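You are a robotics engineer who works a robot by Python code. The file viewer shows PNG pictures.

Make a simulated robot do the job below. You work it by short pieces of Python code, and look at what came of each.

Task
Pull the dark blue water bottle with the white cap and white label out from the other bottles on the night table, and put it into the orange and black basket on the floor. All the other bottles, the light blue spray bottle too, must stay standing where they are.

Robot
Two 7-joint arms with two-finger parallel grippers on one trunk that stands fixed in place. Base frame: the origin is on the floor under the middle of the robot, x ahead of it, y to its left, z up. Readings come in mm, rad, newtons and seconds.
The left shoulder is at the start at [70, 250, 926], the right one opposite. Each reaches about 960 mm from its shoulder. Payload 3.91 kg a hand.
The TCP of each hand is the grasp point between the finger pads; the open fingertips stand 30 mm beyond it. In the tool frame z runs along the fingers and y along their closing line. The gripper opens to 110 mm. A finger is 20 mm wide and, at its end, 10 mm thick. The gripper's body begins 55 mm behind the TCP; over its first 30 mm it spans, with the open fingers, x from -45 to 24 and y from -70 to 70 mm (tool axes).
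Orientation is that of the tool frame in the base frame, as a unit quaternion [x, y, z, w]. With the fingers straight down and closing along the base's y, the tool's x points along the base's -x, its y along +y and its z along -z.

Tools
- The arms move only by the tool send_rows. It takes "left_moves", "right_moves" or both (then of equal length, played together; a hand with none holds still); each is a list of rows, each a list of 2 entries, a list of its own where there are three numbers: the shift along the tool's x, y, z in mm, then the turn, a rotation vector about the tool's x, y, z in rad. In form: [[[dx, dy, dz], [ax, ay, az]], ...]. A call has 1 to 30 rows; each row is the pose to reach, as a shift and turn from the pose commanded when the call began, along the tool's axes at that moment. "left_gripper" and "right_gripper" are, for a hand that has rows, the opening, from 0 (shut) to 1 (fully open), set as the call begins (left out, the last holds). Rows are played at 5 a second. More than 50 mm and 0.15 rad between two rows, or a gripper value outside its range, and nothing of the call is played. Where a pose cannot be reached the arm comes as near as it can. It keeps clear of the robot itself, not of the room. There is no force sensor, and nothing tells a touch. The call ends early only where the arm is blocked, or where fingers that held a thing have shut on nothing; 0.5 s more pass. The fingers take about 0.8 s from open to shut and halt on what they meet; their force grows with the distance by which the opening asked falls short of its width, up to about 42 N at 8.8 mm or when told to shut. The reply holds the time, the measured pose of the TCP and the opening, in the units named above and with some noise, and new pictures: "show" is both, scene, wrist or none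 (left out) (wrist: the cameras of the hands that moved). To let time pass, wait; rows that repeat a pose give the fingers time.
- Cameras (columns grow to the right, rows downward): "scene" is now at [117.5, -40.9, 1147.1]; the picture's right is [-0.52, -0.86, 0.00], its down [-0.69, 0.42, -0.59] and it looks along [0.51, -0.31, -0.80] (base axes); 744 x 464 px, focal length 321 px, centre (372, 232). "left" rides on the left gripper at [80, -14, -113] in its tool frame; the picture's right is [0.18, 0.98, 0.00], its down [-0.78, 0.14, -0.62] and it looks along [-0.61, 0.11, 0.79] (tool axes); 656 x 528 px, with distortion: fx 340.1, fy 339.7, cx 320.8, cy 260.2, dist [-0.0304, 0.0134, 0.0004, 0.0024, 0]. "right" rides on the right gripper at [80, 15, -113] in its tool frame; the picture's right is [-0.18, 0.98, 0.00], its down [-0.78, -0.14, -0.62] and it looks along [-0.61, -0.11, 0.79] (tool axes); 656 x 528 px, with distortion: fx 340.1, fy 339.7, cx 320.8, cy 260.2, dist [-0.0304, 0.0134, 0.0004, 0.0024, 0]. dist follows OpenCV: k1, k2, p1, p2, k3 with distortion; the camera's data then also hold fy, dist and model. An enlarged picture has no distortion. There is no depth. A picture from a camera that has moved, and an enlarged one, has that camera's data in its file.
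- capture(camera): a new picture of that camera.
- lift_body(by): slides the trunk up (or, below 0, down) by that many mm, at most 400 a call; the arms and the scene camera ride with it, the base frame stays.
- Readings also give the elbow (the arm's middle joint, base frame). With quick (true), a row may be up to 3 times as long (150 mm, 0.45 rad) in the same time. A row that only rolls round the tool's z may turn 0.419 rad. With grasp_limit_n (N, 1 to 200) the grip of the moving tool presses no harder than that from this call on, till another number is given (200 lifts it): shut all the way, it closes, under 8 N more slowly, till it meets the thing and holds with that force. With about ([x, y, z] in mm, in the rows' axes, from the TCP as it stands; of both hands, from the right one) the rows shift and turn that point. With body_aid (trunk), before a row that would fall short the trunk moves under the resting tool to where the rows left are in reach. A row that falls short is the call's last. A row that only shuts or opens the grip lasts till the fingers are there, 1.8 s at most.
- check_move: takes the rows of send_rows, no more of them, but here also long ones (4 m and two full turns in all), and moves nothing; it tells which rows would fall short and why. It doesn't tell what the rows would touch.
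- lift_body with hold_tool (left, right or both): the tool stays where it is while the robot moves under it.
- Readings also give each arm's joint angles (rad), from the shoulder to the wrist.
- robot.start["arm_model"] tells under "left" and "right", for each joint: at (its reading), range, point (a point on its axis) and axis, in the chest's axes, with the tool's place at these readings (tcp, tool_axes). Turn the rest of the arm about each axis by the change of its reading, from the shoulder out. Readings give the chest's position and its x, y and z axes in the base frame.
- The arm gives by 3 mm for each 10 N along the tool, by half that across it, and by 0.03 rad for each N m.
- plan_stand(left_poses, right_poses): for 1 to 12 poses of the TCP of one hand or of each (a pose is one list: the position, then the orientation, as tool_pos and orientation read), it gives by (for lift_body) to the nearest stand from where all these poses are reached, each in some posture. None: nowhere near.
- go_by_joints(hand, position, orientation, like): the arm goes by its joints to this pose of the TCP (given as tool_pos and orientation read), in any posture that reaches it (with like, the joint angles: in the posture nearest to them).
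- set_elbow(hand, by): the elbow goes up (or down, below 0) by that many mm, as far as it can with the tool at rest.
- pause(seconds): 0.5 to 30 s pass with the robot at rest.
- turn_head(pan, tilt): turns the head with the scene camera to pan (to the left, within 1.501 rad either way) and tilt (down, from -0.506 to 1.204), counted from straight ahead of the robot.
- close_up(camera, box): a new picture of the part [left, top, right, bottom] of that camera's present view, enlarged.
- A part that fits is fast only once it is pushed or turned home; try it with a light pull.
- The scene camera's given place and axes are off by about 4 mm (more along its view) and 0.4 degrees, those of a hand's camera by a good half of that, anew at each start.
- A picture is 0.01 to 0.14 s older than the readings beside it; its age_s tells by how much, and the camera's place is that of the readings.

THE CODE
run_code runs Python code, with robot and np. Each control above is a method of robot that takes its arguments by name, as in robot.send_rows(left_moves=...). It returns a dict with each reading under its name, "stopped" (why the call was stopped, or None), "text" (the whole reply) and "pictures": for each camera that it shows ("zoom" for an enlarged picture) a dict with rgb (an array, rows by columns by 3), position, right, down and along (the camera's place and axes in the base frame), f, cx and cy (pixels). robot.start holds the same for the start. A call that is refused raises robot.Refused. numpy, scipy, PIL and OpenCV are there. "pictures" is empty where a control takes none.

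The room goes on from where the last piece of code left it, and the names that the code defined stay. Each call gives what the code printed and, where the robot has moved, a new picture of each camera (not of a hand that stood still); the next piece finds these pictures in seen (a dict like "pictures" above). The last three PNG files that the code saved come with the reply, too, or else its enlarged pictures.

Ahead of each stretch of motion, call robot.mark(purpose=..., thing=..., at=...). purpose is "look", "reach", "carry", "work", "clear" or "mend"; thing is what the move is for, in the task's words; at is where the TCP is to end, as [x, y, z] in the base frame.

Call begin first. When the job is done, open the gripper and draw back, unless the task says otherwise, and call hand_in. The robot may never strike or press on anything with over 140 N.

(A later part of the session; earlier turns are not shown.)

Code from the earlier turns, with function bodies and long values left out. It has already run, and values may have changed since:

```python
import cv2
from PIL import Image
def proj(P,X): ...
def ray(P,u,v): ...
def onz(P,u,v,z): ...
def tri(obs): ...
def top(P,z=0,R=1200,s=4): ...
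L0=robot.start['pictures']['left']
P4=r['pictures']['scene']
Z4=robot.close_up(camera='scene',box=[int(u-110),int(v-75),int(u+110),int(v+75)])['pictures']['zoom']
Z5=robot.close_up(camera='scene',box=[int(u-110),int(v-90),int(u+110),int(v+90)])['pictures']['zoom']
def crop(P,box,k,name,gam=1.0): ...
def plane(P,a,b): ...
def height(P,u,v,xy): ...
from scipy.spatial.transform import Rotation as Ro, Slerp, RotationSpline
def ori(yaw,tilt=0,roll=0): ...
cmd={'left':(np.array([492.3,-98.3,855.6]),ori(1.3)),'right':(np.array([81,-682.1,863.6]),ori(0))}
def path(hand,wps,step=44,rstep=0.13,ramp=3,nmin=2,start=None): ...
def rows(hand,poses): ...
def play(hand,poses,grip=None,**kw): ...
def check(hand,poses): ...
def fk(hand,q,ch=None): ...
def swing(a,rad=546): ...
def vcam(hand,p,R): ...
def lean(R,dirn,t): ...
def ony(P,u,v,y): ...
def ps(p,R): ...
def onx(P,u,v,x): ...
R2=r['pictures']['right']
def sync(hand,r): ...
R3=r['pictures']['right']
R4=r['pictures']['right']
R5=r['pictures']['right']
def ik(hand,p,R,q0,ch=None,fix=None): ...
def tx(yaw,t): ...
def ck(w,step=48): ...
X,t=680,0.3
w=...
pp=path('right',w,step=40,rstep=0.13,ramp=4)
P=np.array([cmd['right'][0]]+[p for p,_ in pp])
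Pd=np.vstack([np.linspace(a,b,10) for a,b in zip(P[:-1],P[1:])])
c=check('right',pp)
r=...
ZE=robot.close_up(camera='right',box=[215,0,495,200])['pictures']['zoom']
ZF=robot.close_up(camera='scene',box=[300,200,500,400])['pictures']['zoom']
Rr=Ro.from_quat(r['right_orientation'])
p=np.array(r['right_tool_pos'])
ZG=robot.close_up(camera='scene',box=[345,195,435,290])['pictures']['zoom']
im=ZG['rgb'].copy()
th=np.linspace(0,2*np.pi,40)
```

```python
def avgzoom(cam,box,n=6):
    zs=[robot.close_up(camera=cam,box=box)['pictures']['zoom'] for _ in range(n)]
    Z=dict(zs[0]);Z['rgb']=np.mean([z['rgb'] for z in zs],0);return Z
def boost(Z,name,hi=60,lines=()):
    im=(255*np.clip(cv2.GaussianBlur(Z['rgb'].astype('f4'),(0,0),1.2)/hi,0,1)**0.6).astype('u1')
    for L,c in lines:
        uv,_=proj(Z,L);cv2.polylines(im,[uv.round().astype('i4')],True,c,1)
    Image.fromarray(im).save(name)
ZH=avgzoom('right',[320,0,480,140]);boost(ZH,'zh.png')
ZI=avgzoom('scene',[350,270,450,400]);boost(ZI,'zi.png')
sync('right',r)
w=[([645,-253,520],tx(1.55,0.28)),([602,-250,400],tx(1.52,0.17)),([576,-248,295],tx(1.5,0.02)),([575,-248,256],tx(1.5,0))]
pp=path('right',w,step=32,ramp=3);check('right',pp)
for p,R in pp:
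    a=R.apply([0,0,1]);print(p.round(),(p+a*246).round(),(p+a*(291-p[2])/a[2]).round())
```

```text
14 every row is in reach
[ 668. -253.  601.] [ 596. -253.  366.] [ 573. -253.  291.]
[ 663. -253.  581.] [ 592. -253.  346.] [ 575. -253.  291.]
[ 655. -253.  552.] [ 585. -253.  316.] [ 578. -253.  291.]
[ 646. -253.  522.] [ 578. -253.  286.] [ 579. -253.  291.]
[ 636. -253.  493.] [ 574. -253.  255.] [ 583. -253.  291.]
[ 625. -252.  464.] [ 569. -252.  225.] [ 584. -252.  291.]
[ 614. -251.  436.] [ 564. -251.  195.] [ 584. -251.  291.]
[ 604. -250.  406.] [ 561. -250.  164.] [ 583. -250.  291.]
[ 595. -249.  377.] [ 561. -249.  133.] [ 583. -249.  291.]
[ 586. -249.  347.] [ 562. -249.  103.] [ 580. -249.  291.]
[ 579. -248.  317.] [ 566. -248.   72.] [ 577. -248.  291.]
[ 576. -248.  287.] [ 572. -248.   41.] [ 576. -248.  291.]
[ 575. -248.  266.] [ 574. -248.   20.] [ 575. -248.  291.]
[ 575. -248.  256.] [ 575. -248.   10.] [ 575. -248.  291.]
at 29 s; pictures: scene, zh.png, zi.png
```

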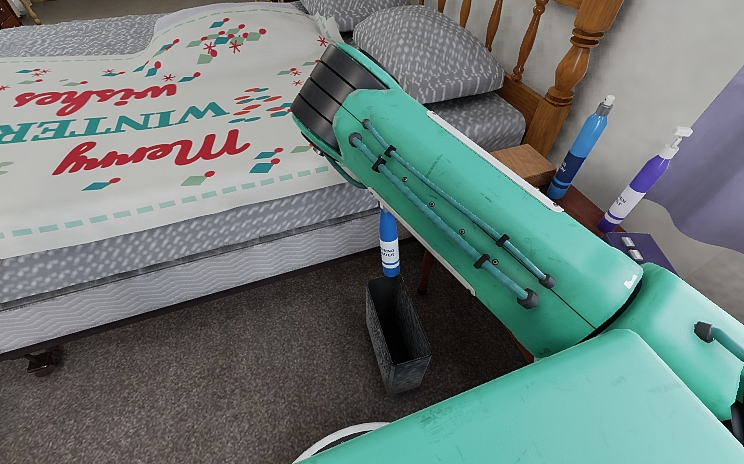

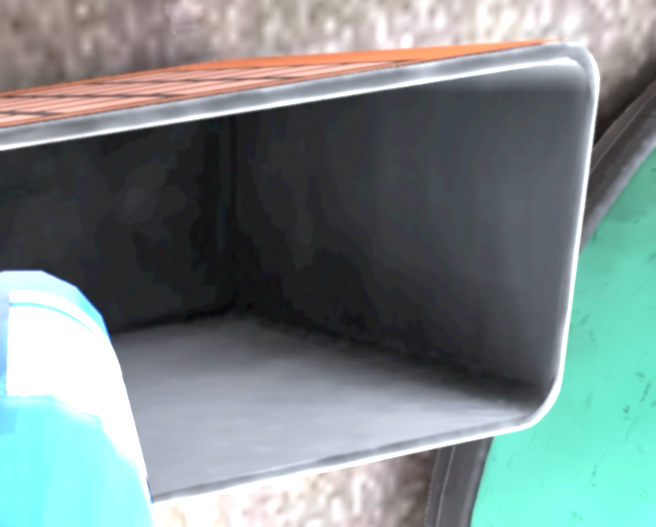

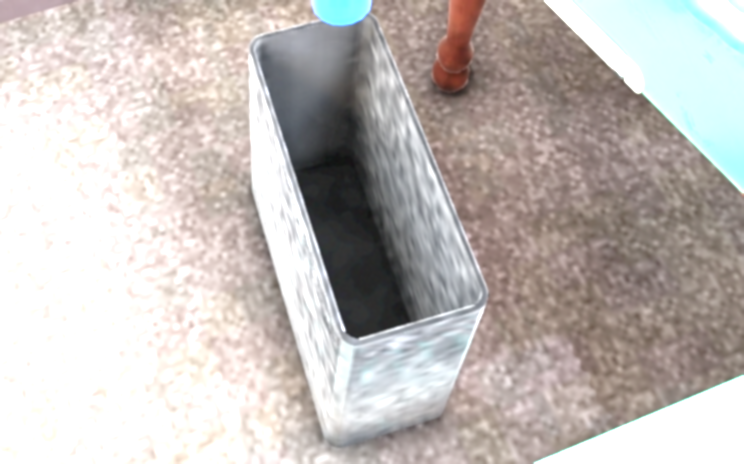

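```python
print('rim inner near',onz(ZH,589,100,291),onz(ZH,556,360,291))
for z in (0,10,20):print(z,onz(ZH,234,125,z),onz(ZH,237,295,z),'| far',onz(ZI,322,163,z))
print('rim inner far',onz(ZI,305,28,291))
w=[([645,-253,520],tx(1.55,0.28)),([602,-250,400],tx(1.52,0.17)),([576,-248,300],tx(1.5,0.02)),([575,-248,260],tx(1.5,0))]
pp=path('right',w,step=32,ramp=4)
r=play('right',pp,show='both');print(r['text']);R7=r['pictures']['right']
ZJ=avgzoom('right',[130,0,600,330]);boost(ZJ,'zj.png',hi=120)
```

```text
rim inner near [ 373.49 -273.98  291.  ] [ 379.26 -194.69  291.  ]
0 [ 371.85 -263.97    0.  ] [ 377.03 -184.86    0.  ] | far [ 649.88 -277.92    0.  ]
10 [ 376.27 -264.91   10.  ] [ 381.37 -186.89   10.  ] | far [ 645.37 -275.73   10.  ]
20 [ 380.68 -265.84   20.  ] [ 385.71 -188.92   20.  ] | far [ 640.86 -273.54   20.  ]
rim inner far [ 644.26 -248.13  291.  ]
t: 32.8
left_tool_pos: [552.4, 524.8, 839.3]
left_orientation: [0.925, -0.308, -0.157, 0.159]
left_gripper_width: 109.9
left_joint angles: [2.004, 1.1, -1.99, 1.293, 2.039, -1.951, 2.712]
left_elbow: [250.9, 598.6, 1001.4]
right_tool_pos: [575.8, -247.0, 260.0]
right_orientation: [-0.683, 0.73, 0.003, -0.002]
right_gripper_width: 29.2
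right_joint angles: [1.189, -0.326, 2.456, 1.016, 1.342, 0.536, 0.901]
right_elbow: [421.7, -134.8, 769.6]
right joints allow a turn about the tool's z of: [2.094, -3.84]
trunk travel left (down, up): [-361.0, 579.0]
chest position: [2.9, 2.3, 926.3]
chest axes: [[1.0, 0.0, -0.0043], [0.0, 1.0, -0.0017], [0.0043, 0.0017, 1.0]]
head pan, tilt: [-0.351, 0.85]
at 33 s; pictures: scene, right, zj.png
```

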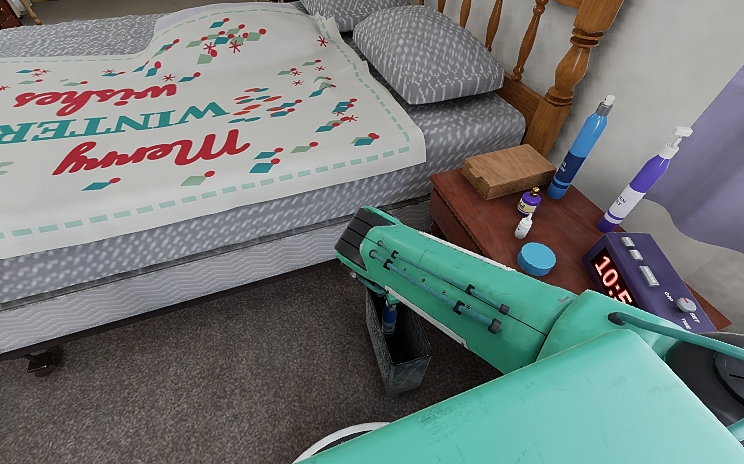

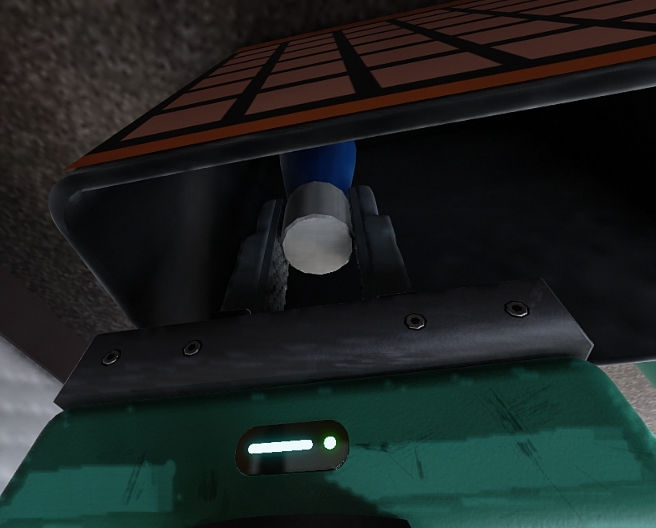

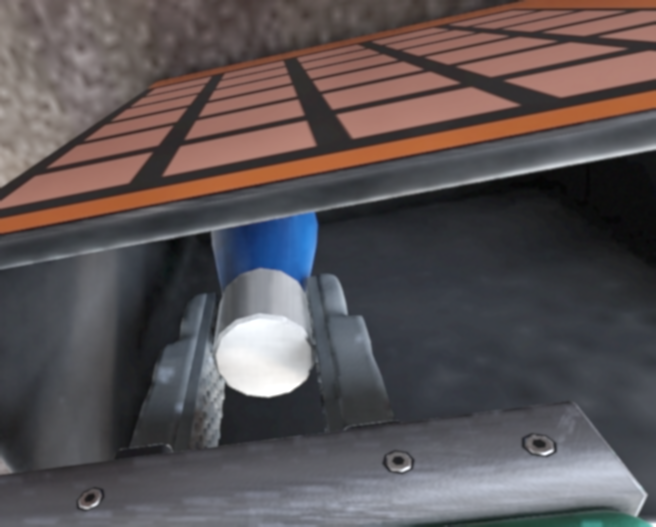

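```python
pp=[(np.array([575,-248,z]),tx(1.5,0)) for z in (255,251.5,249.5)]
r=play('right',pp,show='wrist');print(r['right_tool_pos'],r['right_orientation'],r['right_gripper_width'],r['chest position'],r['chest axes'],r['right_joint angles']);R8=r['pictures']['right']
```

```text
[574.6, -248.6, 250.8] [-0.683, 0.731, 0.001, -0.002] 29.2 [2.9, 1.3, 925.7] [[1.0, 0.0, -0.0039], [0.0, 1.0, -0.0018], [0.0039, 0.0018, 1.0]] [1.161, -0.318, 2.442, 0.981, 1.335, 0.536, 0.923]
at 34 s; pictures: scene, right
```

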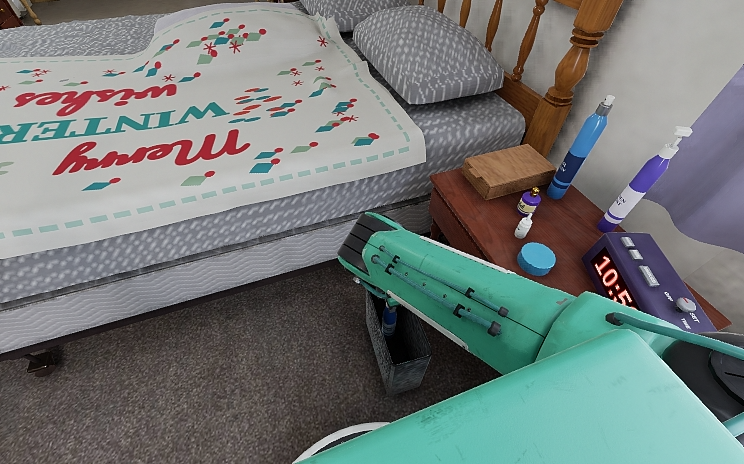

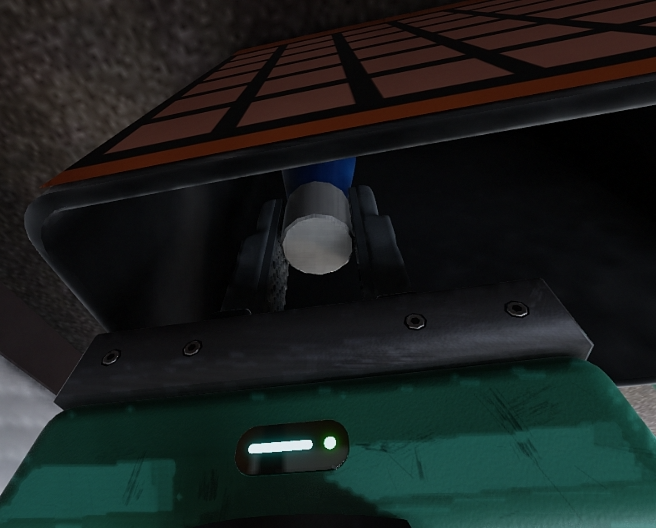

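```python
w=[([575,-248,320],tx(1.5,0)),([622,-250,450],tx(1.5,0.2))]
pp=path('right',w,step=36,ramp=3);c=check('right',pp)
robot.mark(purpose='clear',thing='dark blue water bottle',at=[622,-250,450])
r=play('right',[cmd['right']],grip=0.47);print(r['right_tool_pos'],r['right_gripper_width'])
if 'every row is in reach' in c['text'] and r['right_gripper_width']>45:
    r=play('right',pp,show='both');print(r['text'])
    ZK=avgzoom('right',[130,0,600,330]);boost(ZK,'zk.png',hi=160)
    ZL=robot.close_up(camera='scene',box=[503,76,723,256])['pictures']['zoom']
    Image.fromarray(np.vstack([Z5['rgb'],ZL['rgb']])).save('cmp.png')
    ZM=avgzoom('scene',[330,260,470,400]);boost(ZM,'zm.png',hi=160)
```

```text
8 every row is in reach
[576.1, -246.5, 250.1] 52.1
t: 36.4
left_tool_pos: [552.4, 524.7, 839.5]
left_orientation: [0.925, -0.308, -0.156, 0.159]
left_gripper_width: 109.9
left_joint angles: [2.004, 1.1, -1.988, 1.293, 2.039, -1.953, 2.712]
left_elbow: [250.9, 598.6, 1001.4]
right_tool_pos: [621.7, -249.2, 449.0]
right_orientation: [-0.678, 0.728, 0.066, -0.074]
right_gripper_width: 52.1
right_joint angles: [1.543, -0.414, 2.419, 1.222, 1.072, 0.925, 1.068]
right_elbow: [441.0, -100.3, 900.5]
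right joints allow a turn about the tool's z of: [1.92, -4.014]
trunk travel left (down, up): [-361.0, 579.0]
chest position: [3.2, 1.4, 925.3]
chest axes: [[1.0, 0.0, -0.0042], [0.0, 1.0, -0.0019], [0.0042, 0.0019, 1.0]]
head pan, tilt: [-0.351, 0.85]
at 36 s; pictures: scene, right, zk.png, cmp.png, zm.png
```

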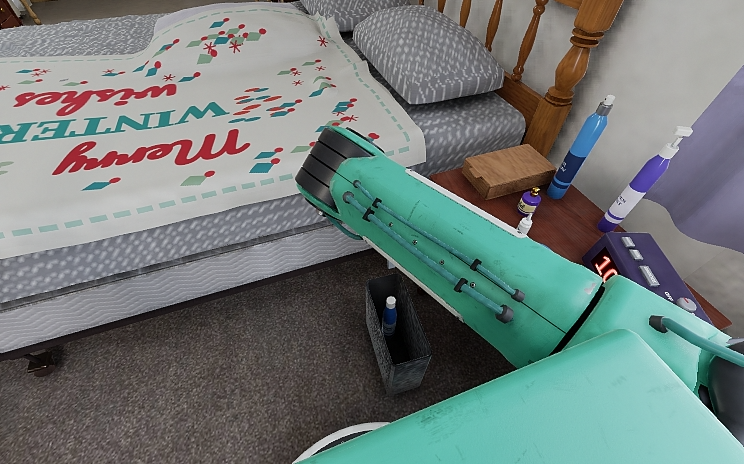

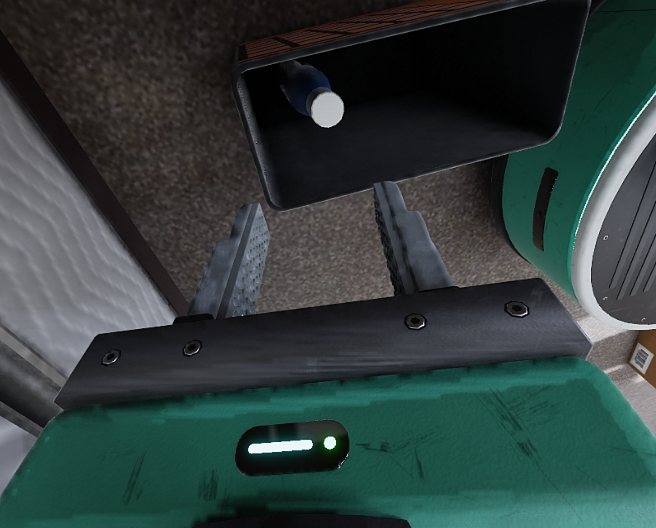

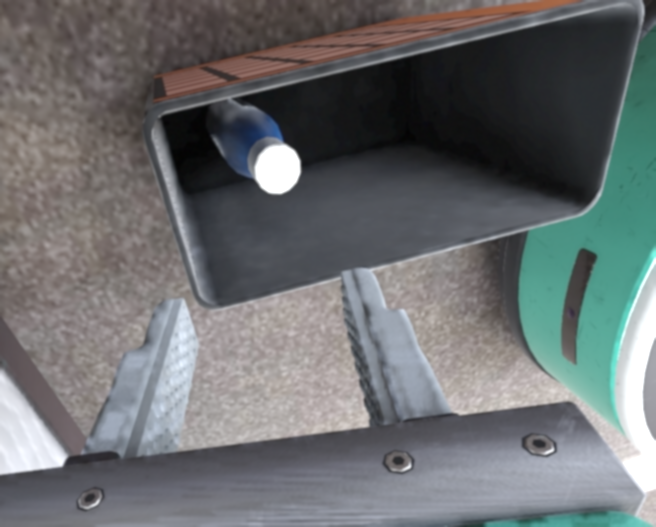

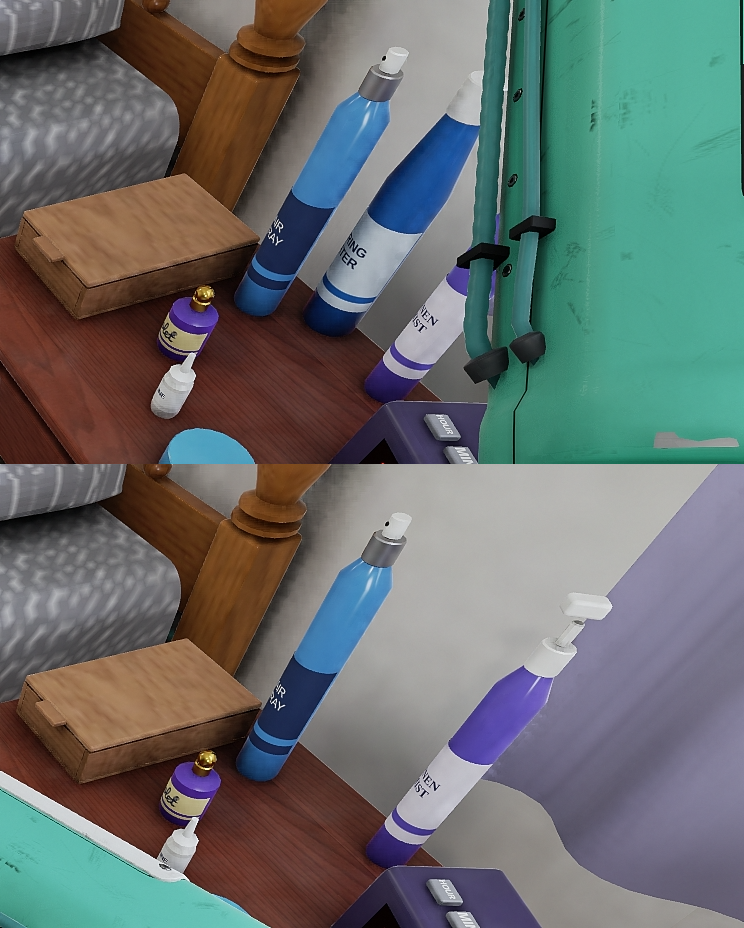

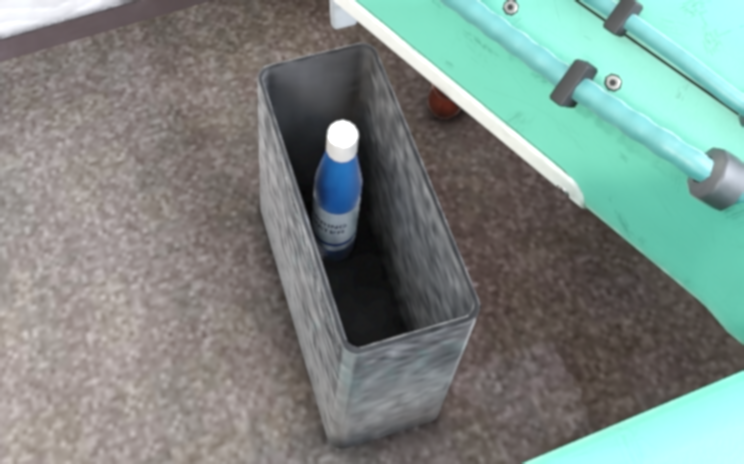

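Request:
hand_in()

```text
Handed in.
```

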